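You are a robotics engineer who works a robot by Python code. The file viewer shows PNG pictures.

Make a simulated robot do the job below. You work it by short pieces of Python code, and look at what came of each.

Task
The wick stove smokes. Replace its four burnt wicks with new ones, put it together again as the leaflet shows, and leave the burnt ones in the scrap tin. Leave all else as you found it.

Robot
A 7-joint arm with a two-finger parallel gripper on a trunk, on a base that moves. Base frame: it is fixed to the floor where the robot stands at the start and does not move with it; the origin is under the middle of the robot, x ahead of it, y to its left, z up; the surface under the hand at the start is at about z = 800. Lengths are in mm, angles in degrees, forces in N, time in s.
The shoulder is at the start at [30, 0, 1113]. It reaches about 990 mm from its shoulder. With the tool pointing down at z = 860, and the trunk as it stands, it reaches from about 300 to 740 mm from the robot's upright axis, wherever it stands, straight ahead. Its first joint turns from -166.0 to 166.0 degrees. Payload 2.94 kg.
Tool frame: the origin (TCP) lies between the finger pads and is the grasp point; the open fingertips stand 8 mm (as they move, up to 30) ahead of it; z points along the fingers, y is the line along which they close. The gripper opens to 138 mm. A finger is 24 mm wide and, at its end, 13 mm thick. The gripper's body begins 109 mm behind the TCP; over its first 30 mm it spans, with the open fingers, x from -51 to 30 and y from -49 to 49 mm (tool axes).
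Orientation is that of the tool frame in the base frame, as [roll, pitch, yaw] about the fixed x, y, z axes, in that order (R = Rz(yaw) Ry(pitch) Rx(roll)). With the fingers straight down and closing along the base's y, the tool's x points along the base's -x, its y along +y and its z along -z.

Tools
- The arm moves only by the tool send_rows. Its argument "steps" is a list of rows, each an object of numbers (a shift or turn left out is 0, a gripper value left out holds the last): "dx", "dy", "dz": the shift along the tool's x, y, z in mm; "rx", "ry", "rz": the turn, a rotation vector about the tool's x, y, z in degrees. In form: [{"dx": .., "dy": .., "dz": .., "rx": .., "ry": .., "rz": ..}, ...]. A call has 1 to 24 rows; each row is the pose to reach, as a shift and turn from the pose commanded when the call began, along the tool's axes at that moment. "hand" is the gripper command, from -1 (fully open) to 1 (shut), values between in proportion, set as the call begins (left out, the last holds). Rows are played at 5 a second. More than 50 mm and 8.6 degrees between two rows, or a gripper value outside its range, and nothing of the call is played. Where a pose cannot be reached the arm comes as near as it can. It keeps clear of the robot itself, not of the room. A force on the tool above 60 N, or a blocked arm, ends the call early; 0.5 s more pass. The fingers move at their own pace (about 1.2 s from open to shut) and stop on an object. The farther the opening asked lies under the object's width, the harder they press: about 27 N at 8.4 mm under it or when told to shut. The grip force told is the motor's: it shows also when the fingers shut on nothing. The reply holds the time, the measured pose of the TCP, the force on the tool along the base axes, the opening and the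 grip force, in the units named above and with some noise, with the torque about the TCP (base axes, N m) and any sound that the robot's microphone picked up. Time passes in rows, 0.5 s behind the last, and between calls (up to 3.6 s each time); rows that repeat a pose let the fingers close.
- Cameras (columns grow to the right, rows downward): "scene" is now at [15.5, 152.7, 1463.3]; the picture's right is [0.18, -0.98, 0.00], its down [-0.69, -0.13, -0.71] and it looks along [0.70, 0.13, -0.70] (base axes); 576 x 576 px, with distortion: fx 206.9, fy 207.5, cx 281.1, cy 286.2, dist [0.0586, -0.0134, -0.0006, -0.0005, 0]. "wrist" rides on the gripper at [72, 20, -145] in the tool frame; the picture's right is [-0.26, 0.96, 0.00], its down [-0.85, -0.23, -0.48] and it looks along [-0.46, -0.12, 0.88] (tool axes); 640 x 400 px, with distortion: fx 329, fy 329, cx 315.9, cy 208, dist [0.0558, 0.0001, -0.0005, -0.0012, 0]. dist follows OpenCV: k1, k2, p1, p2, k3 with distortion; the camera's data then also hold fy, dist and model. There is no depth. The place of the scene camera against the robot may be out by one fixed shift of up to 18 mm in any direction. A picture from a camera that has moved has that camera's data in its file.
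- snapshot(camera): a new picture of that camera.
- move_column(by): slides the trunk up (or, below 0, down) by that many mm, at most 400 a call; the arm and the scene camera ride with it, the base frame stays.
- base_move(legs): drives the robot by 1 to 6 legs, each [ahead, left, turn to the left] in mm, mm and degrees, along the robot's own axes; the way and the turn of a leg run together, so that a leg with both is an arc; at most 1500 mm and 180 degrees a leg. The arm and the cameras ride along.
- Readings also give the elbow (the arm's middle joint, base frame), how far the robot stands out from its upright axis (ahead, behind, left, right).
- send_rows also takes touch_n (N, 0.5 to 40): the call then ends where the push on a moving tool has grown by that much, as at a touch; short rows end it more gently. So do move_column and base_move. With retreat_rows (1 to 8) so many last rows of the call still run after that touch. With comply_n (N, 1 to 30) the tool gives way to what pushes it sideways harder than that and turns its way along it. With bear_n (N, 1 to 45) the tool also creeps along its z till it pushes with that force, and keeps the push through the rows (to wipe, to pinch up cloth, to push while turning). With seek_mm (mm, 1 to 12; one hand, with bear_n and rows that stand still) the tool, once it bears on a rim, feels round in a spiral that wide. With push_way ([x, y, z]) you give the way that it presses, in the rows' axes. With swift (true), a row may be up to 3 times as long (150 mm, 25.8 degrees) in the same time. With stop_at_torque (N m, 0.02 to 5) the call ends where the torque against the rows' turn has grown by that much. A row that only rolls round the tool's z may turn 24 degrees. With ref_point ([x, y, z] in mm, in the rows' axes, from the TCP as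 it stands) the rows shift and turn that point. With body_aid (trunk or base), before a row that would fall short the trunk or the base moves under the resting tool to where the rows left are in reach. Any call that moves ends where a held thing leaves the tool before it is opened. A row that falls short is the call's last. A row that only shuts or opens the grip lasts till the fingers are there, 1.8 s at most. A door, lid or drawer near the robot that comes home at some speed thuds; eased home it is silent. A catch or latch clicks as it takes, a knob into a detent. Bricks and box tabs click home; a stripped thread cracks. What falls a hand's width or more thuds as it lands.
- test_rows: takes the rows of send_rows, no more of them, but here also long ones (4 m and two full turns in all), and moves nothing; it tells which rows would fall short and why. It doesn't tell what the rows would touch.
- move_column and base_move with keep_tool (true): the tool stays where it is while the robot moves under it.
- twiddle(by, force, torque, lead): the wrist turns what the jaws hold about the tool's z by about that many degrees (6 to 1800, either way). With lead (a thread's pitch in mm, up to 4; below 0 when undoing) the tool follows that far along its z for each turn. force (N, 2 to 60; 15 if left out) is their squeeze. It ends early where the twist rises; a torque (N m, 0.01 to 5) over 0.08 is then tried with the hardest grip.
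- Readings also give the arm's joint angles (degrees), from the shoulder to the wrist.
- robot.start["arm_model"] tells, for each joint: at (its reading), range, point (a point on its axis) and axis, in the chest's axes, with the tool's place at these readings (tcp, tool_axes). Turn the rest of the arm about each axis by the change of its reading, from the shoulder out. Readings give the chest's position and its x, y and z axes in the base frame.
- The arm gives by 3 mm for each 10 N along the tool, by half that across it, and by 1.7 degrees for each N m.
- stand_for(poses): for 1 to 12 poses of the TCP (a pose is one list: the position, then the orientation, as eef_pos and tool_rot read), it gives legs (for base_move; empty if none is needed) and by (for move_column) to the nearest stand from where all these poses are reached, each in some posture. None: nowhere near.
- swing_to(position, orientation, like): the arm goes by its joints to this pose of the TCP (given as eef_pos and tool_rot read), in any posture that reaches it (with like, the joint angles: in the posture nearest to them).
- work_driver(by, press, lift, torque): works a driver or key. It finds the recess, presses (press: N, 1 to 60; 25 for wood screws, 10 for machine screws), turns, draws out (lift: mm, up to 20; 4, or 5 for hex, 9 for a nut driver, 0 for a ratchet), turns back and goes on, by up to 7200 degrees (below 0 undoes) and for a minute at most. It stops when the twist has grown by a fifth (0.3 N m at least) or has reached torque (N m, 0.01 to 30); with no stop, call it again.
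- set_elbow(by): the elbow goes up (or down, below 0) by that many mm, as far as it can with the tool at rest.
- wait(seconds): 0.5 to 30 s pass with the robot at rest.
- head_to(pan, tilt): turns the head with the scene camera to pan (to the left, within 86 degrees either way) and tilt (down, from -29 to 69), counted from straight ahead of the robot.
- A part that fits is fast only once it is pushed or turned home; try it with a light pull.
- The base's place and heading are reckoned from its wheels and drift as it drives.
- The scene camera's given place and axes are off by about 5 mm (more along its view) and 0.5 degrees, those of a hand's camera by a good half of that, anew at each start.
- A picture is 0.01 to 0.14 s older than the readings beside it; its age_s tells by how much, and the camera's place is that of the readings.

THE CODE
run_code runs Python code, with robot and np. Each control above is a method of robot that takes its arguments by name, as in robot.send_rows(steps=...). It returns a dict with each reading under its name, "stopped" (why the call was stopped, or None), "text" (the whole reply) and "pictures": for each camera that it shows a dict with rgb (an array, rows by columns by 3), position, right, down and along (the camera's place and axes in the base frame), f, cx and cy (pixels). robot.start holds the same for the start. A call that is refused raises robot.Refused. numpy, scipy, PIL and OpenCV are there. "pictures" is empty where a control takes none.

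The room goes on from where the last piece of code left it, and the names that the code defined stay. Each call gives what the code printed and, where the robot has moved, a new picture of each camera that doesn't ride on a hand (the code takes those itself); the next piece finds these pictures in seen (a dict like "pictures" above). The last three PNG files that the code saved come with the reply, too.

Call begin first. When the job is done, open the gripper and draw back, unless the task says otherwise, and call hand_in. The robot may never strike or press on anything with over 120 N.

Request:
begin()

```text
The code runs in /workdir/runs/start0.
time_s: 0.0
eef_pos: [322.0, -143.4, 1027.6]
tool_rot: [179.9, 0.1, -179.9]
wrist_force: [-0.5, -0.4, 0.2]
ft_torque: [0.0, 0.03, 0.03]
grip_width: 138.2
finger_force: 0.0
joint angles: [7.8, -2.4, -17.9, 127.9, -0.9, 54.4, -25.2]
elbow: [47.8, -13.7, 1474.0]
trunk travel left (down, up): [-334.0, 120.0]
robot x, y, heading: [-1.3, 2.7, -0.1]
stands out: [372.0, 283.0, 283.0, 283.0]
chest position: [-0.3, 0.6, 1113.4]
chest axes: [[1.0, 0.0, 0.0], [0.0, 1.0, 0.0], [0.0, 0.0, 1.0]]
head pan, tilt: [10.5, 44.4]
at 0 s; pictures: scene
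```

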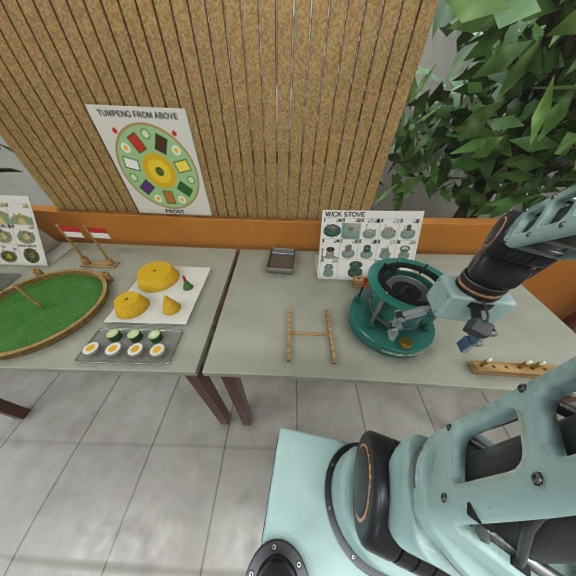

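```python
from PIL import Image
import cv2, json
print({k:(v if k!='pictures' else list(v.keys())) for k,v in robot.start.items()})
def save(img,name,crop=None,scale=1):
    a=img['rgb'] if isinstance(img,dict) else img
    im=Image.fromarray(np.asarray(a,dtype=np.uint8))
    if crop: im=im.crop(crop)
    if scale!=1: im=im.resize((int(im.width*scale),int(im.height*scale)),Image.LANCZOS)
    im.save(name)
r=robot.snapshot(camera='wrist')
print(r['text'])
w=r['pictures']['wrist']
print({k:v for k,v in w.items() if k!='rgb'})
save(w,'w.png',scale=2)
s=robot.start['pictures']['scene']
save(s,'s.png',crop=(250,190,576,400),scale=4)
```

```text
{'stopped': None, 'text': 'time_s: 0.0\neef_pos: [322.0, -143.4, 1027.6]\ntool_rot: [179.9, 0.1, -179.9]\nwrist_force: [-0.5, -0.4, 0.2]\nft_torque: [0.0, 0.03, 0.03]\ngrip_width: 138.2\nfinger_force: 0.0\njoint angles: [7.8, -2.4, -17.9, 127.9, -0.9, 54.4, -25.2]\nelbow: [47.8, -13.7, 1474.0]\ntrunk travel left (down, up): [-334.0, 120.0]\nrobot x, y, heading: [-1.3, 2.7, -0.1]\nstands out: [372.0, 283.0, 283.0, 283.0]\nchest position: [-0.3, 0.6, 1113.4]\nchest axes: [[1.0, 0.0, 0.0], [0.0, 1.0, 0.0], [0.0, 0.0, 1.0]]\nhead pan, tilt: [10.5, 44.4]', 'time_s': 0.0, 'eef_pos': [322.0, -143.4, 1027.6], 'tool_rot': [179.9, 0.1, -179.9], 'wrist_force': [-0.5, -0.4, 0.2], 'ft_torque': [0.0, 0.03, 0.03], 'grip_width': 138.2, 'finger_force': 0.0, 'joint angles': [7.8, -2.4, -17.9, 127.9, -0.9, 54.4, -25.2], 'elbow': [47.8, -13.7, 1474.0], 'trunk travel left (down, up)': [-334.0, 120.0], 'robot x, y, heading': [-1.3, 2.7, -0.1], 'stands out': [372.0, 283.0, 283.0, 283.0], 'chest position': [-0.3, 0.6, 1113.4], 'chest axes': [[1.0, 0.0, 0.0], [0.0, 1.0, 0.0], [0.0, 0.0, 1.0]], 'head pan, tilt': [10.5, 44.4], 'pictures': ['scene', 'wrist'], 'arm_model':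 {'at': [7.83, -2.41, -17.9, 127.89, -0.92, 54.41, -25.17], 'range': [[-164.0, 164.0], [-84.0, 118.0], [-147.0, 147.0], [2.0, 147.0], [-164.0, 164.0], [-115.0, 115.0], [-172.0, 172.0]], 'point': [[30.0, 0.0, -140.0], [30.0, 0.0, 0.0], [25.5, 0.6, 107.9], [45.8, -12.8, 361.0], [146.0, -60.5, 323.7], [321.1, -142.9, 185.2], [321.1, -142.9, 115.2]], 'axis': [[0.0, 0.0, -1.0], [0.1363, 0.9907, 0.0], [-0.0417, 0.0057, 0.9991], [0.4338, 0.9009, 0.0129], [0.7359, -0.346, -0.582], [0.4255, 0.905, -0.0001], [0.0, -0.0001, -1.0]], 'slides': [False, False, False, False, False, False, False], 'tcp': [321.1, -142.9, -86.8], 'tool_axes': [[-1.0, 0.0001, 0.0], [0.0001, 1.0, -0.0001], [0.0, -0.0001, -1.0]]}}
taken
{'position': array([ 248.7, -123. , 1171.3]), 'right': array([2.632e-01, 9.647e-01, 1.000e-04]), 'down': array([ 0.8485, -0.2315,  0.476 ]), 'along': array([ 0.4592, -0.1252, -0.8795]), 'f': 329.0, 'cx': 315.9, 'cy': 208.0, 'fy': 329.0, 'dist': array([ 0.0558,  0.0001, -0.0005, -0.0012,  0.    ]), 'model': 'radial', 'age_s': 0.049}
at 0 s; pictures: w.png, s.png
```

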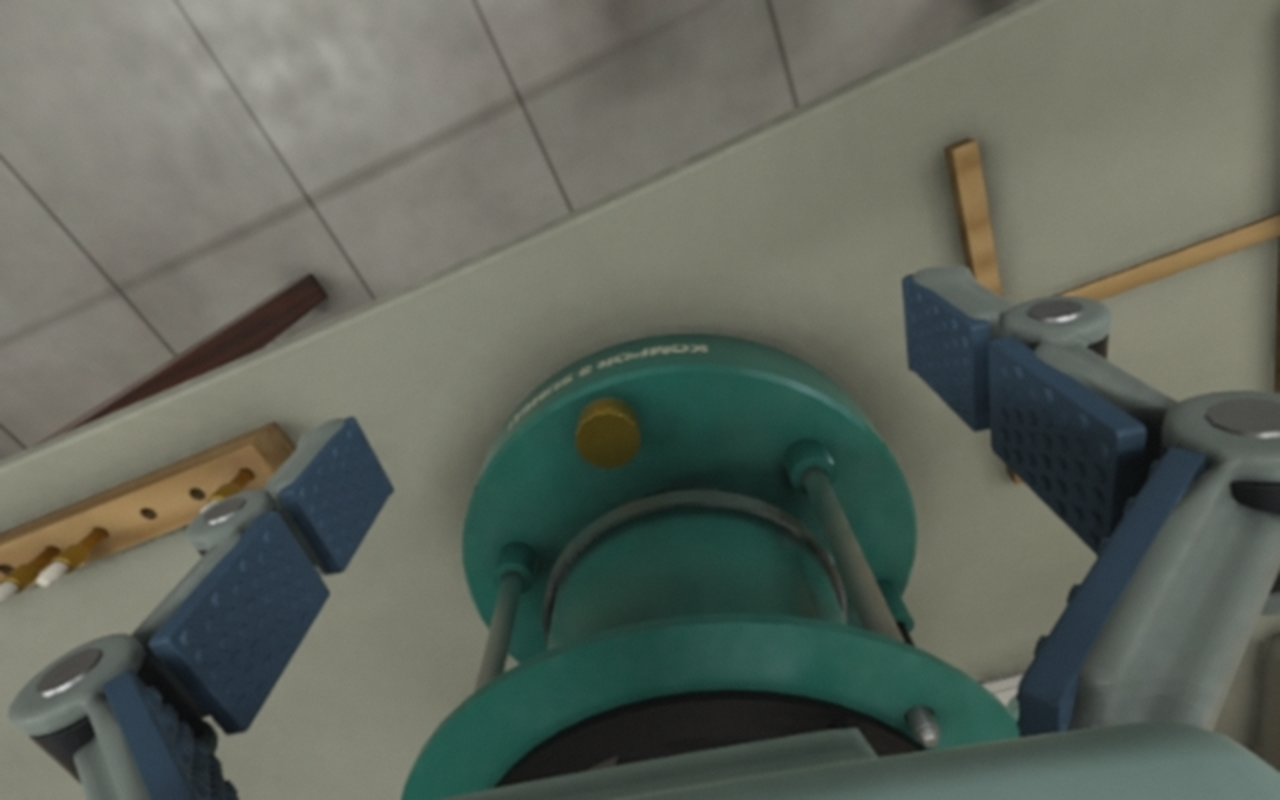

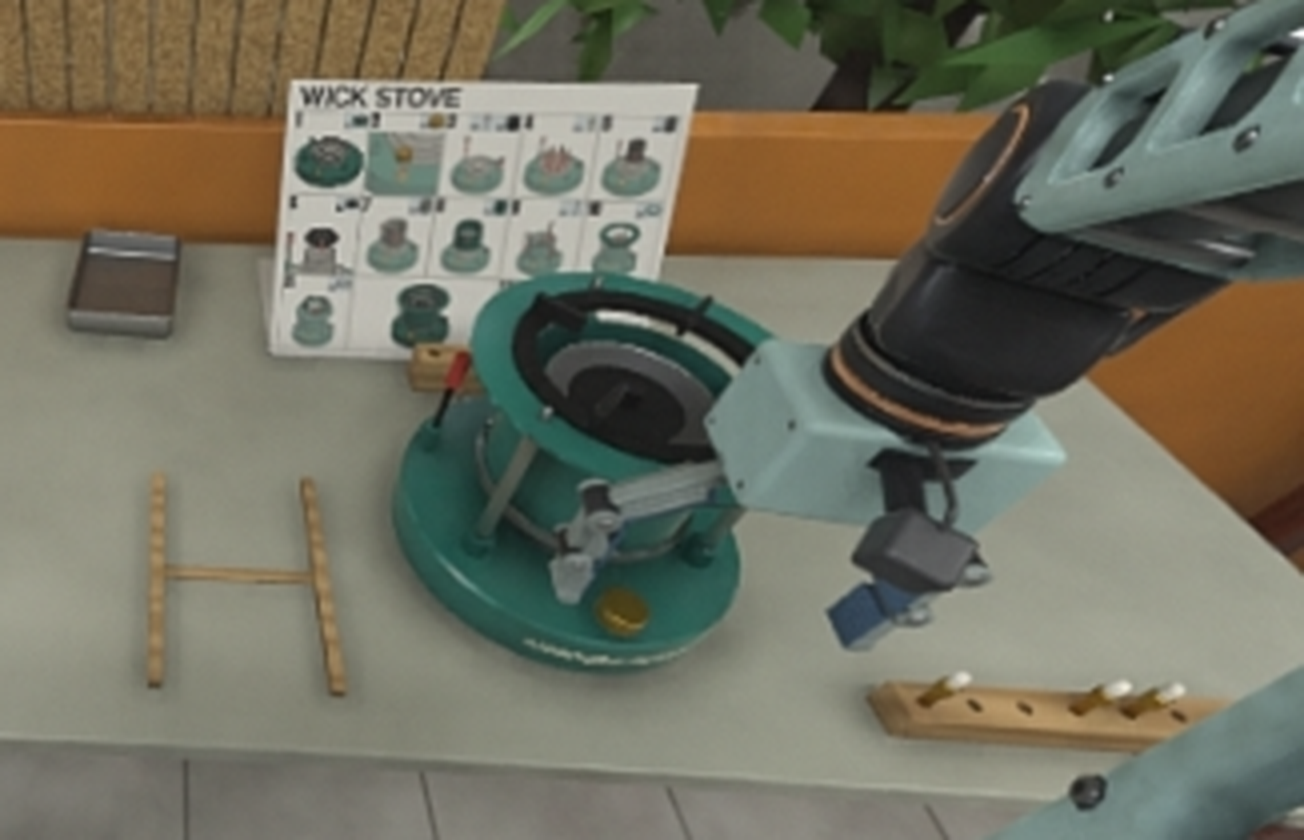

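```python
from scipy.spatial.transform import Rotation as Rot
np.set_printoptions(precision=1,suppress=True,linewidth=150)
def K(c): return np.array([[c['f'],0,c['cx']],[0,c.get('fy',c['f']),c['cy']],[0,0,1.]])
def CR(c): return np.array([c['right'],c['down'],c['along']],float)
def ray(c,u,v):
    p=cv2.undistortPoints(np.array([[[u,v]]],float),K(c),np.array(c['dist'],float))[0,0]
    d=CR(c).T@np.array([p[0],p[1],1.]); return d/np.linalg.norm(d)
def onz(c,u,v,z):
    d=ray(c,u,v); o=np.array(c['position'],float); return o+d*(z-o[2])/d[2]
def proj(c,P):
    P=np.atleast_2d(np.array(P,float)); q=(P-np.array(c['position']))@CR(c).T
    uv,_=cv2.projectPoints(q,np.zeros(3),np.zeros(3),K(c),np.array(c['dist'],float)); return uv[:,0,:]
def tri(obs):
    A=np.zeros((3,3));b=np.zeros(3)
    for c,u,v in obs:
        d=ray(c,u,v);M=np.eye(3)-np.outer(d,d);A+=M;b+=M@np.array(c['position'])
    P=np.linalg.solve(A,b)
    return P,[np.round(proj(c,P)[0]-[u,v],1) for c,u,v in obs]
s0=robot.start['pictures']['scene']; print({k:v for k,v in s0.items() if k!='rgb'})
def sp(x,y): return 250+x/4,190+y/4
for n,(x,y) in dict(leafBL=(270,355),tin=(120,335),tinb=(130,250),rackTL=(158,490),rackBL=(155,688),rackTR=(305,495),rackBR=(338,695),blockL=(885,738),stovefront=(600,675),stoveleft=(397,520),block2=(412,392),edge=(300,755),back=(200,242)).items():
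    print(n,onz(s0,*sp(x,y),800))
w0=w
print(tri([(s0,*sp(622,605)),(w0,608/2,440/2)]))
print(tri([(s0,*sp(547,411)),(w0,928/2,737/2)]))
print(tri([(s0,*sp(155,682)),(w0,962/2,147/2)]))
```

```text
{'position': array([  15.5,  152.7, 1463.3]), 'right': array([ 0.2, -1. ,  0. ]), 'down': array([-0.7, -0.1, -0.7]), 'along': array([ 0.7,  0.1, -0.7]), 'f': 206.9, 'cx': 281.1, 'cy': 286.2, 'fy': 207.5, 'dist': array([ 0.1, -0. , -0. , -0. ,  0. ]), 'model': 'radial', 'age_s': 0.03}
leafBL [761.4 115.7 800. ]
tin [764.4 297.4 800. ]
tinb [940.1 316.8 800. ]
rackTL [537.4 215.1 800. ]
rackBL [332.8 185.8 800. ]
rackTR [558.5  69.  800. ]
rackBR [355.3  37.1 800. ]
blockL [ 404.4 -375.   800. ]
stovefront [ 415.1 -174.8  800. ]
stoveleft [544.3 -19.5 800. ]
block2 [728.2 -44.6 800. ]
edge [301.   66.4 800. ]
back [976.2 224.9 800. ]
(array([ 439.4, -182.5,  850.3]), [array([1.5, 3.5]), array([5.6, 7.9])])
(array([ 495.6,  -76.5, 1010.4]), [array([-0.5,  0.9]), array([0.2, 4.5])])
(array([437.9, 178.3, 512.1]), [array([3.6, 9.1]), array([16.8, 15.2])])
at 0 s; pictures: none, as the robot has not moved
```

```python
np.set_printoptions(precision=2,suppress=True,linewidth=150)
S={'last':robot.start}
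def upd(r):
    if 'eef_pos' in r: S['last']=r
    return r
def pose():
    r=S['last']; return np.array(r['eef_pos'],float),Rot.from_euler('xyz',r['tool_rot'],degrees=True).as_matrix()
def brief(r,tag=''):
    snd=[l for l in r['text'].split('\n') if not any(l.startswith(k) for k in ['time_s','eef_pos','tool_rot','wrist_force','ft_torque','grip_width','finger_force','joint angles','elbow','trunk travel','robot x','stands out','chest','head pan'])]
    print(tag,'t',r.get('time_s'),'pos',r.get('eef_pos'),'rot',r.get('tool_rot'),'F',r.get('wrist_force'),'T',r.get('ft_torque'),'g',r.get('grip_width'),r.get('finger_force'),'STOP:'+str(r['stopped']) if r['stopped'] else '',' | '.join(snd))
R0=np.diag([-1.,1,-1])
def Rz(a): return Rot.from_euler('z',a,degrees=True).as_matrix()
def Ry(a): return Rot.from_euler('y',a,degrees=True).as_matrix()
def Rx(a): return Rot.from_euler('x',a,degrees=True).as_matrix()
def RD(yaw=0,pitch=0): # pitch>0: fingers lean forward (along heading yaw)
    return Rz(yaw)@Ry(-pitch)@R0
def mkrows(P,R,step=30,astep=6,p0=None,Rc=None):
    if p0 is None: p0,Rc=pose()
    d=Rc.T@(np.array(P,float)-p0); rv=Rot.from_matrix(Rc.T@R).as_rotvec(degrees=True)
    n=max(1,int(np.ceil(max(np.linalg.norm(d)/step,np.linalg.norm(rv)/astep))))
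    return [dict(zip(['dx','dy','dz','rx','ry','rz'],map(float,np.r_[d,rv]*(i+1)/n))) for i in range(n)]
def go(P=None,R=None,step=35,astep=7,hand=None,quiet=False,hold=0,**kw):
    p0,Rc=pose()
    if P is None: P=p0
    if R is None: R=Rc
    while True:
        rows=mkrows(P,R,step,astep); more=len(rows)>24-hold
        rows=rows[:24-hold]
        if not more: rows=rows+[rows[-1]]*hold
        a=dict(steps=rows,**kw)
        if hand is not None: a['hand']=hand
        r=upd(robot.send_rows(**a))
        if r['stopped'] or not more: break
    if not quiet or r['stopped']: brief(r,'go')
    return r
def rel(dx=0,dy=0,dz=0,**kw):
    p,R=pose(); return go(p+[dx,dy,dz],R,**kw)
def snap(cam='wrist'):
    r=upd(robot.snapshot(camera=cam)); return r['pictures'][cam]
def test(P,R):
    r=robot.test_rows(steps=mkrows(P,R,1000,60)); print(r['text'])
def rot180(c): return np.ascontiguousarray(c['rgb'][::-1,::-1])
r=rel(dz=120)
print(r['pictures'].keys())
test([560,60,1130],RD(0,25))
test([600,100,1000],RD(0,30))
```

```text
go t 1.4 pos [319.9, -141.7, 1147.1] rot [179.9, 0.2, -179.9] F [0.6, -0.1, 0.3] T [-0.01, -0.02, -0.01] g 138.2 0.2  joints allow a turn about the tool's z of: [10.0, -210.0]
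dict_keys([])
every row is in reach
every row is in reach
at 1 s; pictures: scene
```

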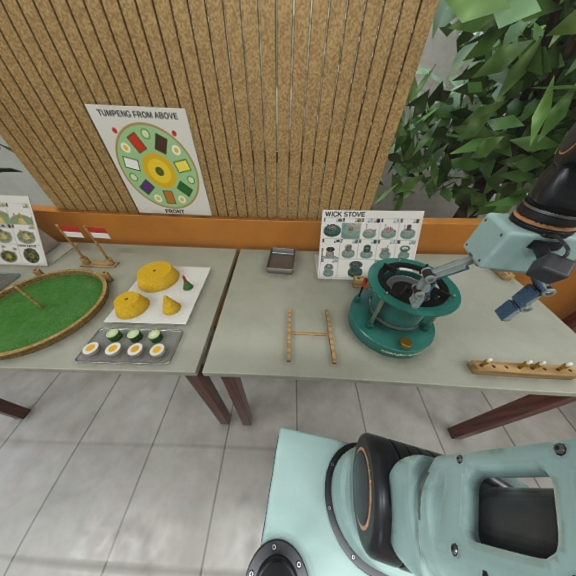

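```python
CAMP=np.array([72,20,-145.])
p,R=np.array(robot.start['eef_pos']),Rot.from_euler('xyz',robot.start['tool_rot'],degrees=True).as_matrix()
CAMR=CR(w0)@R   # rows: right, down, along in tool axes
print(CAMR, R.T@(w0['position']-p))
def lookpose(C,T,yaw=0):
    # camera at C looks at T; picture 'down' is as near as can be to heading yaw (and upward)
    a=np.array(T,float)-C; a/=np.linalg.norm(a)
    h=Rz(yaw)@np.array([0,1.,0])  # picture right
    rr=h-a*(a@h); rr/=np.linalg.norm(rr); dn=np.cross(a,rr)
    Rw=np.array([rr,dn,a]).T@CAMR
    u,_,vt=np.linalg.svd(Rw); Rw=u@vt
    return np.array(C,float)-Rw@CAMP,Rw
P,R=lookpose([560,-40,1200],[830,-40,900]); print(P,R,Rot.from_matrix(R).as_euler('xyz',degrees=True)); test(P,R)
go(P,R)
w1=snap(); save(rot180(w1),'w.png',scale=2)
```

```text
[[-0.26  0.96  0.  ]
 [-0.85 -0.23 -0.47]
 [-0.46 -0.13  0.88]] [  73.01   20.78 -143.79]
[ 666.8   -39.92 1076.7 ] [[-0.94 -0.26  0.24]
 [-0.26  0.96  0.  ]
 [-0.23 -0.06 -0.97]] [-176.44   13.17 -164.21]
every row is in reach
go t 4.1 pos [671.2, -42.5, 1076.9] rot [-176.5, 12.6, -164.5] F [-0.2, -0.9, -0.1] T [-0.01, -0.01, -0.01] g 138.2 0.0  joints allow a turn about the tool's z of: [220.0, -160.0]
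at 4 s; pictures: scene, w.png
```

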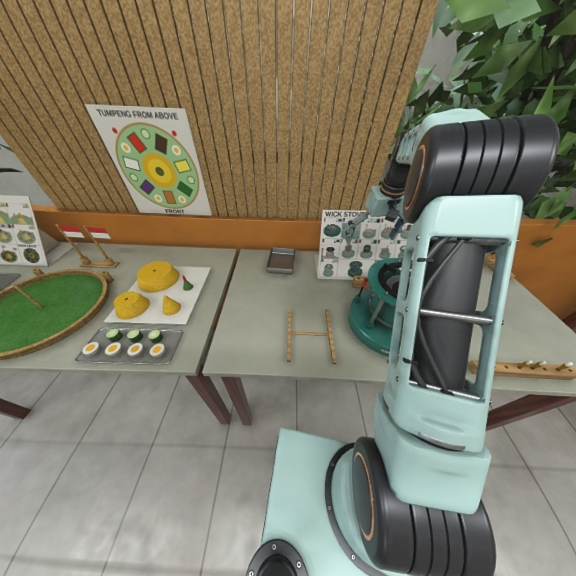

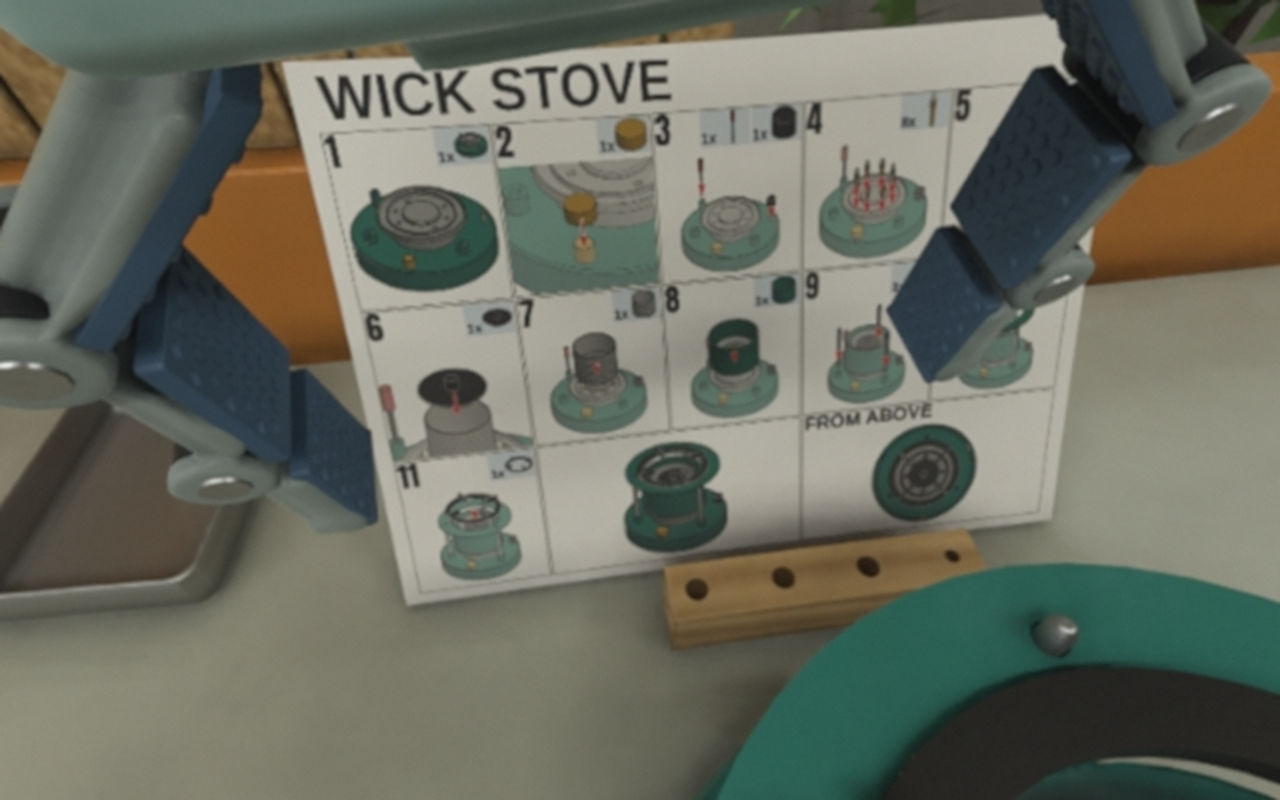

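```python
def un180(x,y,s=2): return 639-(x/s-0.25),399-(y/s-0.25)
print(tri([(w1,*un180(407,604)),(s0,*sp(270,355))]))
print(tri([(w1,*un180(1050,15)),(s0,*sp(698,85))]))
print(tri([(w1,*un180(283,60)),(s0,*sp(291,80))]))
print(onz(w1,*un180(1052,520),800))
P,R=lookpose([600,-130,1190],[830,-110,900]); print(P); go(P,R)
w2=snap(); save(rot180(w2),'w.png',scale=2)
```

```text
(array([735.52, 109.79, 814.75]), [array([6., 5.]), array([1.4, 1.5])])
(array([1126.88, -354.81,  994.49]), [array([-0.,  0.]), array([-0., -0.])])
(array([ 904.33,  135.74, 1062.12]), [array([1. , 5.3]), array([-0.2,  1.1])])
[ 795.3  -315.29  800.  ]
[ 698.77 -121.12 1060.48]
go t 5.2 pos [696.7, -122.0, 1059.6] rot [-179.8, 10.6, -162.8] F [-1.0, 0.6, -0.9] T [-0.03, -0.02, -0.04] g 138.2 0.1  joints allow a turn about the tool's z of: [220.0, -150.0]
at 5 s; pictures: scene, w.png
```

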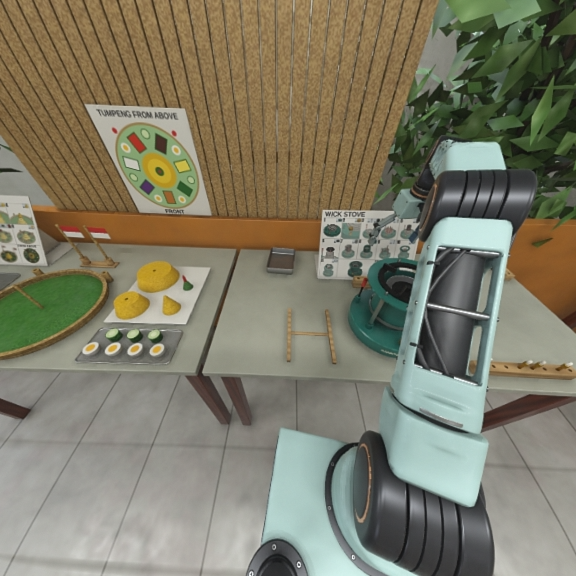

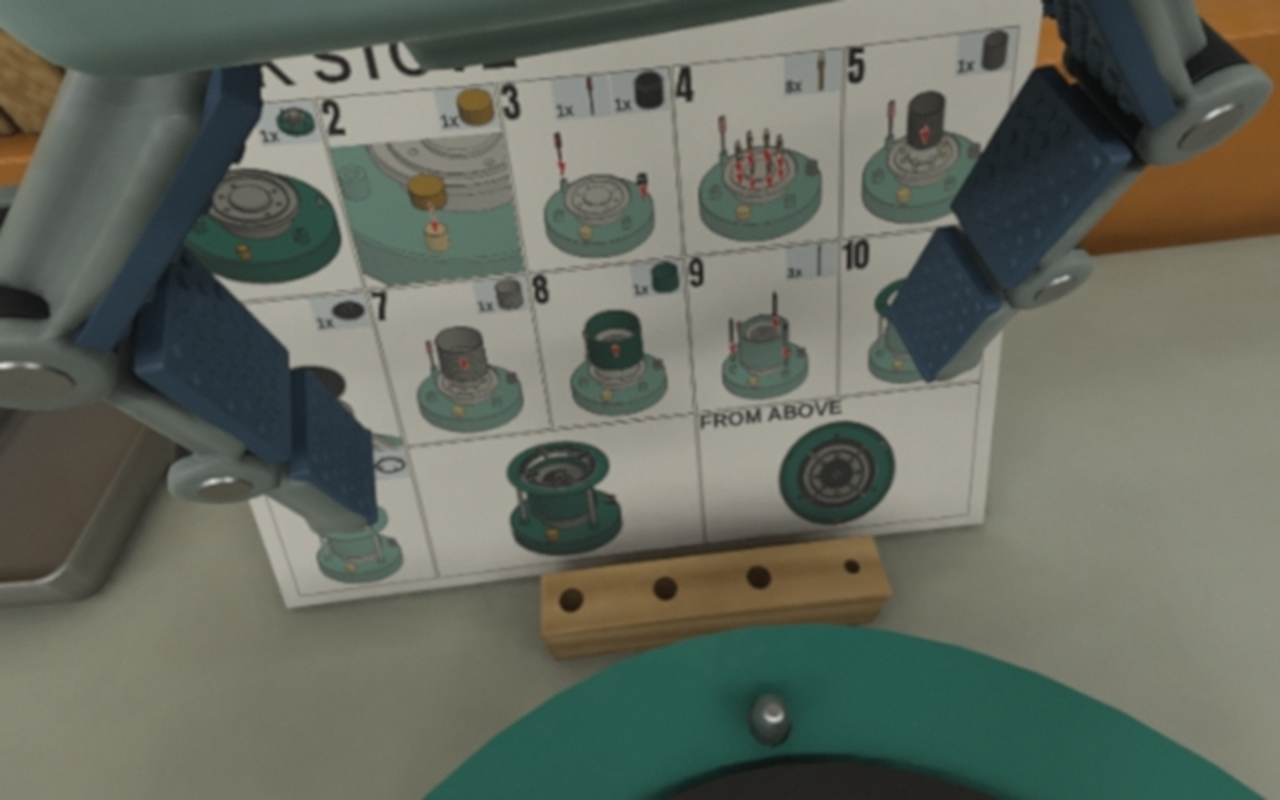

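```python
for n,a,b in [('BL',(407,604),(287,607)),('BR',(1052,520),(982,523)),('hole1',(697,589),(571,600)),('hole2',(783,577),(665,588)),('hole3',(868,566),(759,577)),('hole4',(952,556),(852,567)),('pin',(1058,630),(770,712)),('n4',(815,118),(685,85)),('n2',(505,143),(333,118))]:
    print(n,tri([(w1,*un180(*a)),(w2,*un180(*b))]))
save(rot180(w2),'a.png',crop=(150,0,520,220),scale=4)
save(rot180(w1),'b.png',crop=(150,40,520,310),scale=4)
```

```text
BL (array([731.71, 103.38, 808.2 ]), [array([-0. , -0.3]), array([0. , 0.3])])
BR (array([ 790.76, -309.69,  808.23]), [array([0.1, 0.2]), array([-0.1, -0.1])])
hole1 (array([722.38, -70.56, 848.25]), [array([-0. , -0.2]), array([0. , 0.2])])
hole2 (array([ 730.04, -119.59,  847.35]), [array([-0.1, -0.2]), array([0. , 0.2])])
hole3 (array([ 737.85, -169.36,  845.7 ]), [array([-0.1, -0.2]), array([0. , 0.2])])
hole4 (array([ 744.71, -218.71,  845.56]), [array([-0.1, -0.1]), array([0. , 0.2])])
pin (array([ 632.44, -148.98, 1027.14]), [array([0.2, 0.3]), array([-0.2, -0.4])])
n4 (array([ 895.52, -129.92, 1033.45]), [array([-0. , -0.1]), array([-0. ,  0.1])])
n2 (array([ 870.98,   27.57, 1033.78]), [array([0. , 0.1]), array([-0.1, -0.2])])
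at 5 s; pictures: a.png, b.png
```

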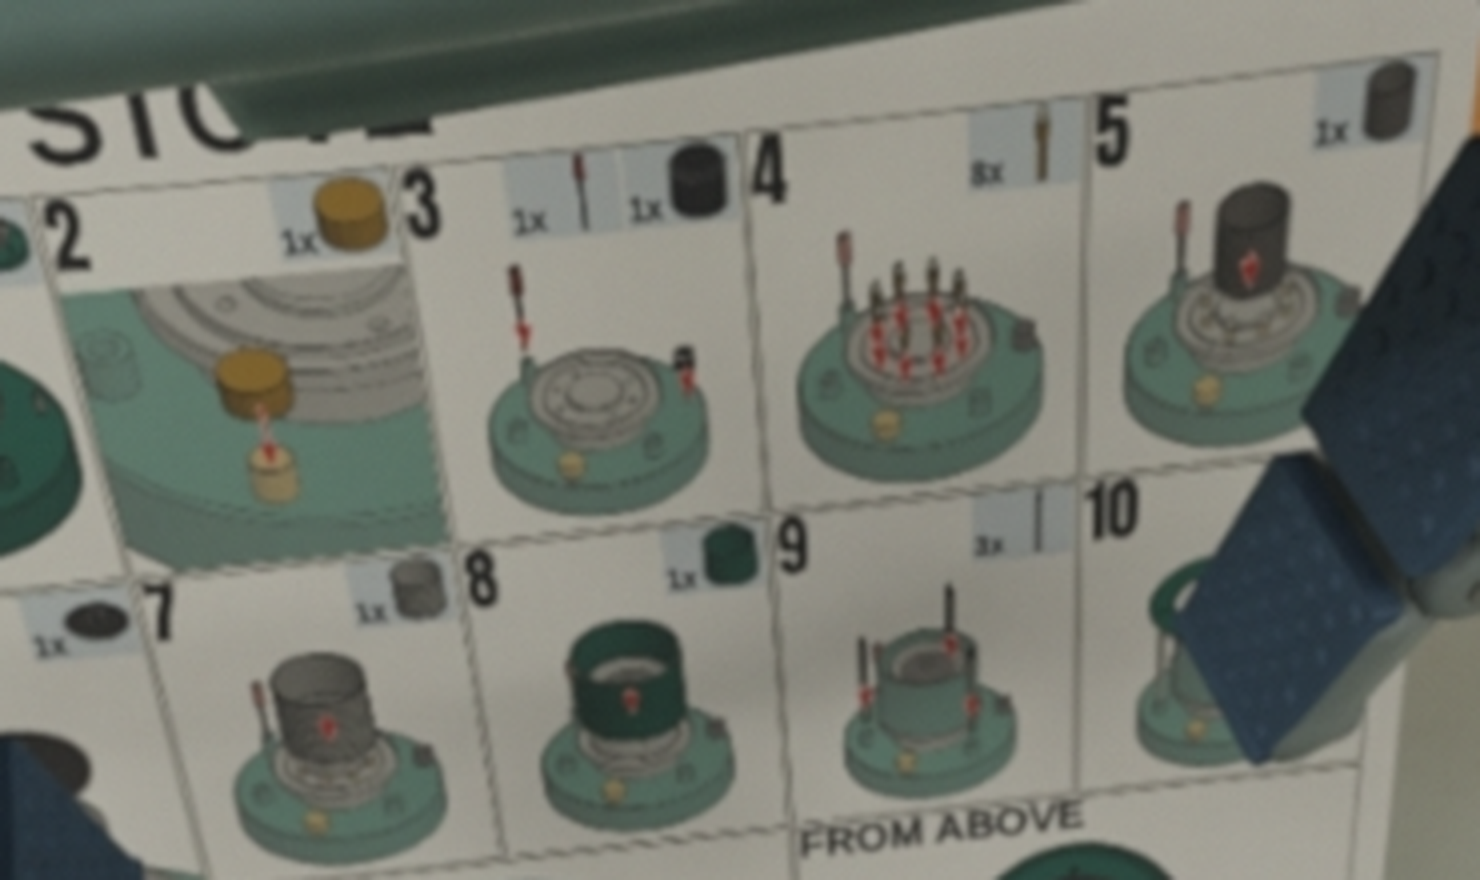

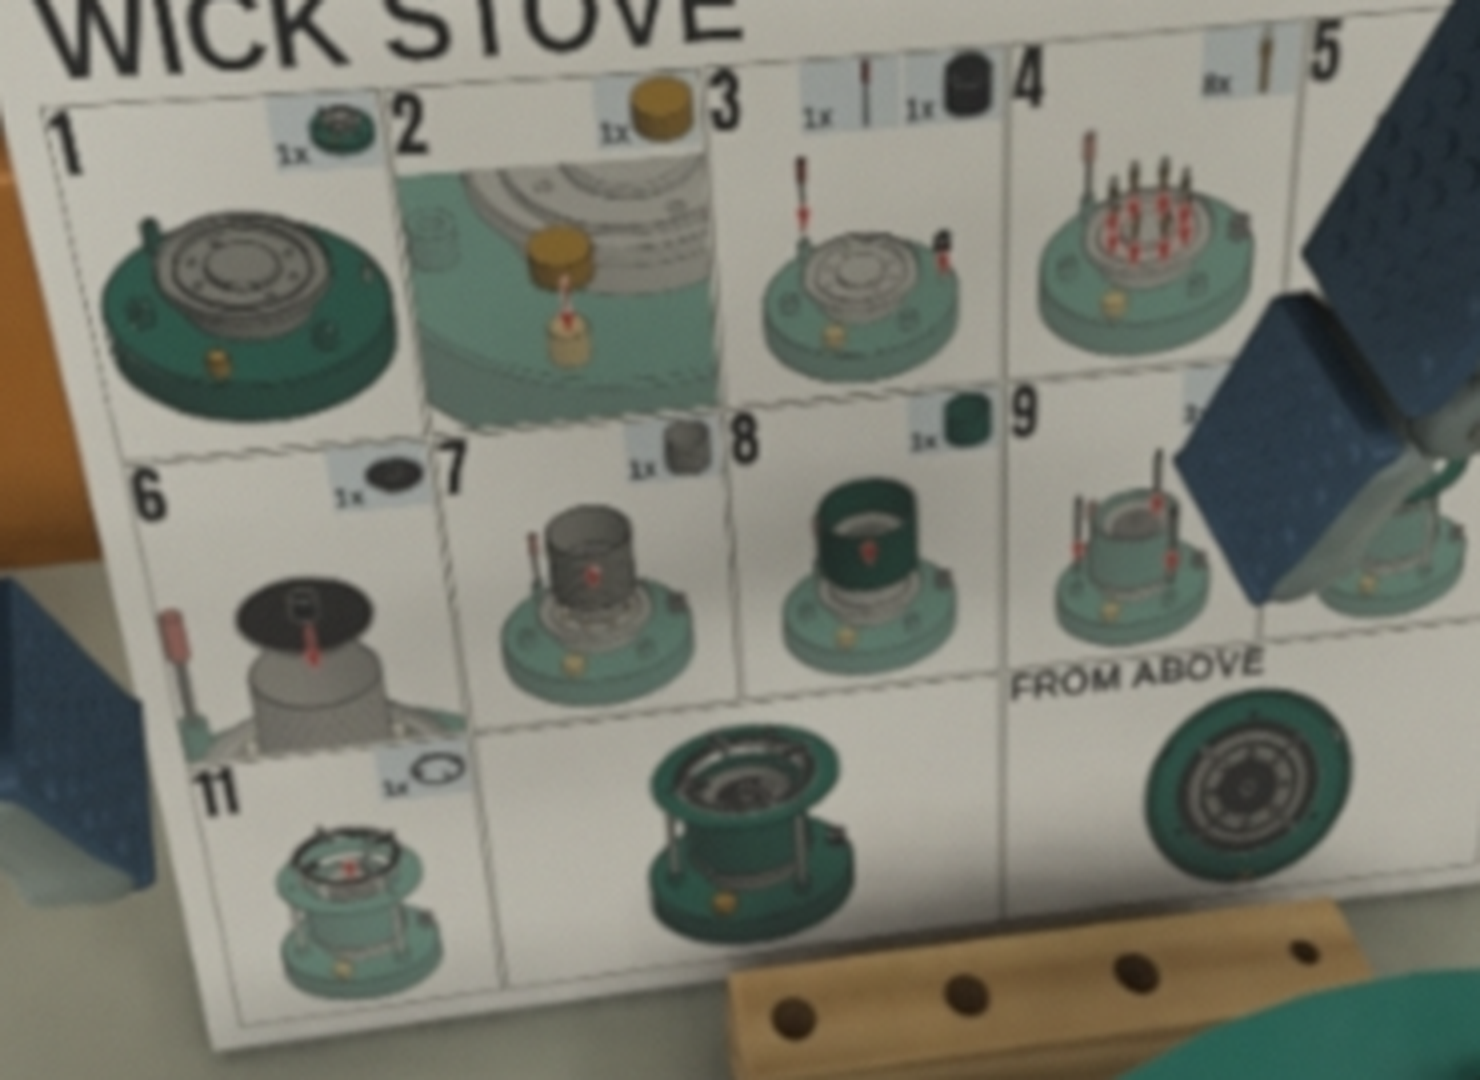

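```python
rel(dz=60)
P,R=lookpose([480,-150,1330],[540,-150,900]); print(P); test(P,R); go(P,R)
w3=snap(); save(rot180(w3),'a.png',scale=2)
P,R=lookpose([480,-420,1330],[600,-480,800]); print(P); test(P,R); go(P,R)
w4=snap(); save(rot180(w4),'b.png',scale=2)
```

```text
go t 6.1 pos [696.4, -119.6, 1117.4] rot [-179.7, 10.6, -162.9] F [-0.7, -0.2, -0.3] T [0.01, 0.02, 0.0] g 138.2 0.1  joints allow a turn about the tool's z of: [210.0, -150.0]
[ 499.47 -149.92 1168.04]
every row is in reach
go t 7.8 pos [497.9, -149.7, 1168.7] rot [174.1, -19.1, -163.3] F [-0.5, 0.1, -0.3] T [0.02, -0.01, 0.05] g 138.2 0.1  joints allow a turn about the tool's z of: [230.0, -150.0]
[ 512.78 -437.82 1171.2 ]
would fall short: row 1 (row 1: joint 6 at its end (1 is at the shoulder); short by 131.0 mm and 4.0 degrees; no clear posture reaches the last pose from here; it does with the base 200.0 mm ahead and 0.0 to the left; it does with the tool turned by [-28.0, -6.0, 9.0] degrees about the base axes; with body_aid the robot looks for a place from which the rows are in reach)
go t 9.4 pos [505.3, -309.5, 1171.5] rot [179.0, -17.7, -165.6] F [0.9, -0.4, -0.6] T [0.03, -0.01, 0.01] g 138.2 0.1  out of reach, approached as far as the arm can: row 6 (row 6: joint 6 at its end (1 is at the shoulder); short by 33.0 mm and 1.0 degrees) | joints allow a turn about the tool's z of: [230.0, -130.0]
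at 9 s; pictures: scene, a.png, b.png
```

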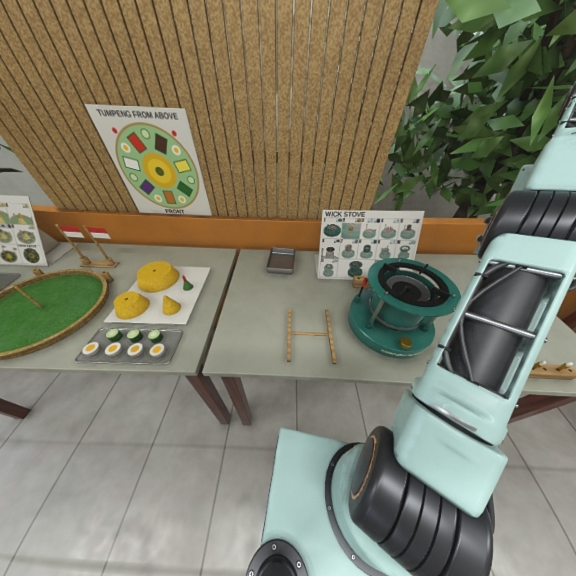

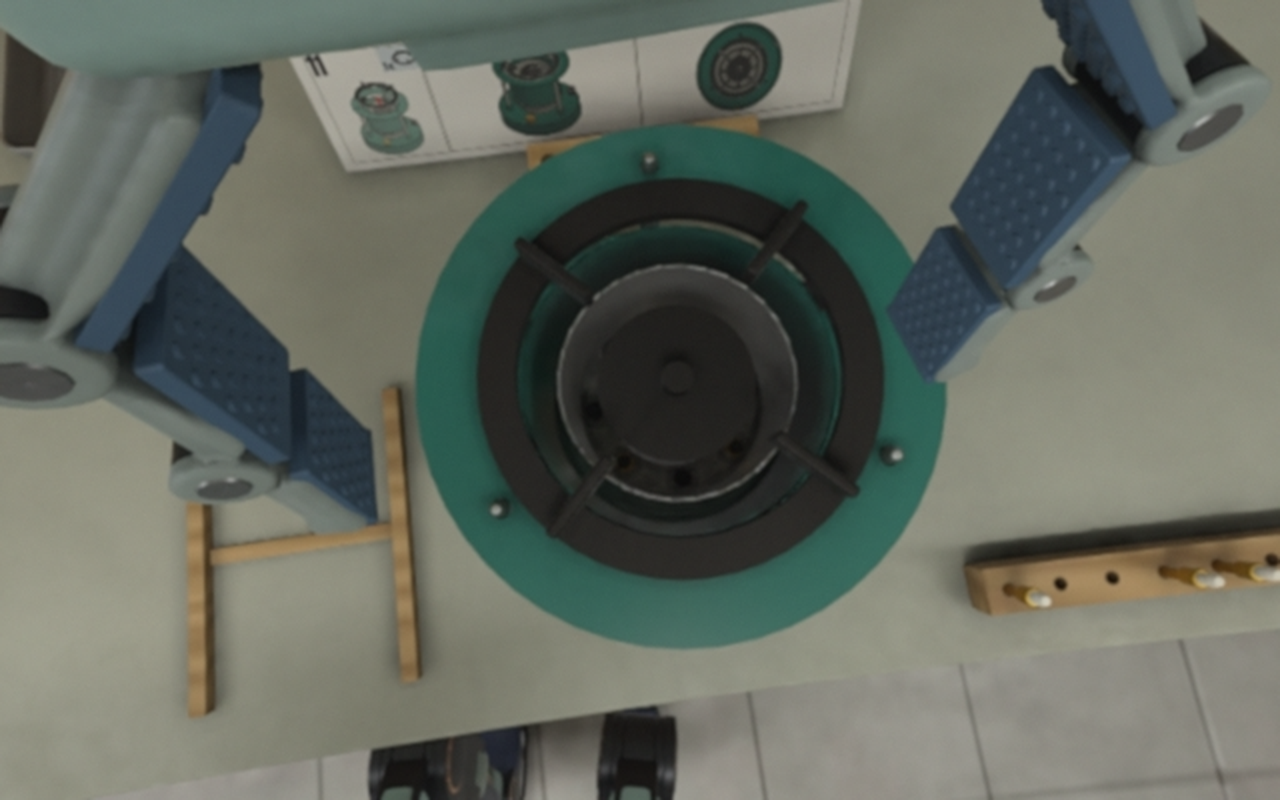

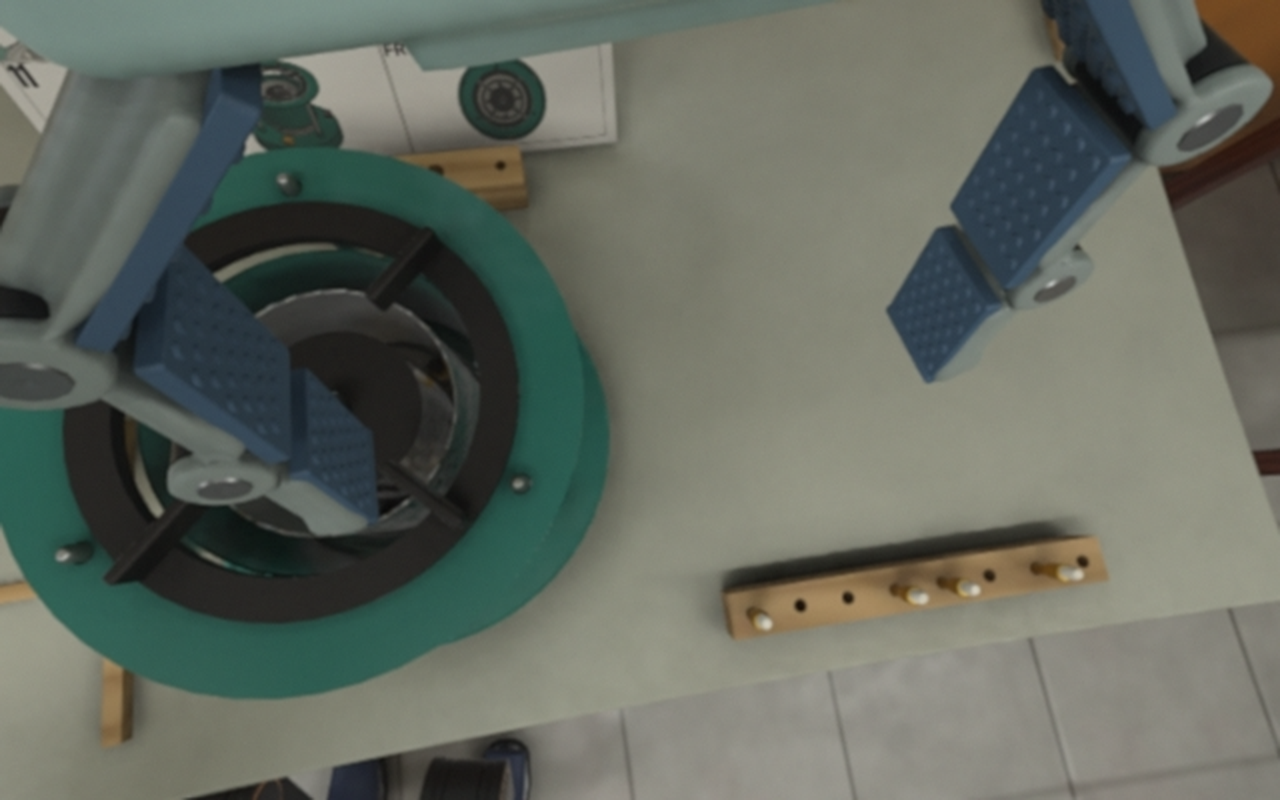

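```python
go([500,-330,1170],RD(-30,5))
w5=snap(); save(rot180(w5),'a.png',scale=2)
go([560,-380,1170],RD(-30,22))
w6=snap(); save(rot180(w6),'b.png',scale=2)
go([520,150,1170],RD(15,5))
w7=snap(); save(rot180(w7),'c.png',scale=2)
r=upd(robot.head_to(pan=-20,tilt=48)); brief(r)
```

```text
go t 11.4 pos [499.1, -329.7, 1169.9] rot [179.9, 4.8, 149.9] F [-0.1, -0.1, -0.1] T [-0.01, 0.0, -0.01] g 138.2 0.2  joints allow a turn about the tool's z of: [200.0, -170.0]
go t 12.3 pos [560.4, -380.0, 1168.7] rot [-179.8, 21.6, 149.9] F [-0.3, 0.2, -0.5] T [0.02, -0.02, -0.02] g 138.2 0.0  joints allow a turn about the tool's z of: [200.0, -170.0]
go t 16.0 pos [517.1, 150.3, 1167.9] rot [-179.4, 5.4, -164.9] F [-0.1, -0.3, 0.0] T [0.04, -0.04, -0.02] g 138.2 0.1  joints allow a turn about the tool's z of: [180.0, -180.0]
 t 17.3 pos [517.2, 150.4, 1167.7] rot [-179.7, 5.4, -165.0] F [0.0, 0.0, 0.5] T [0.01, 0.02, 0.02] g 138.2 0.0
at 17 s; pictures: scene, a.png, b.png, c.png
```

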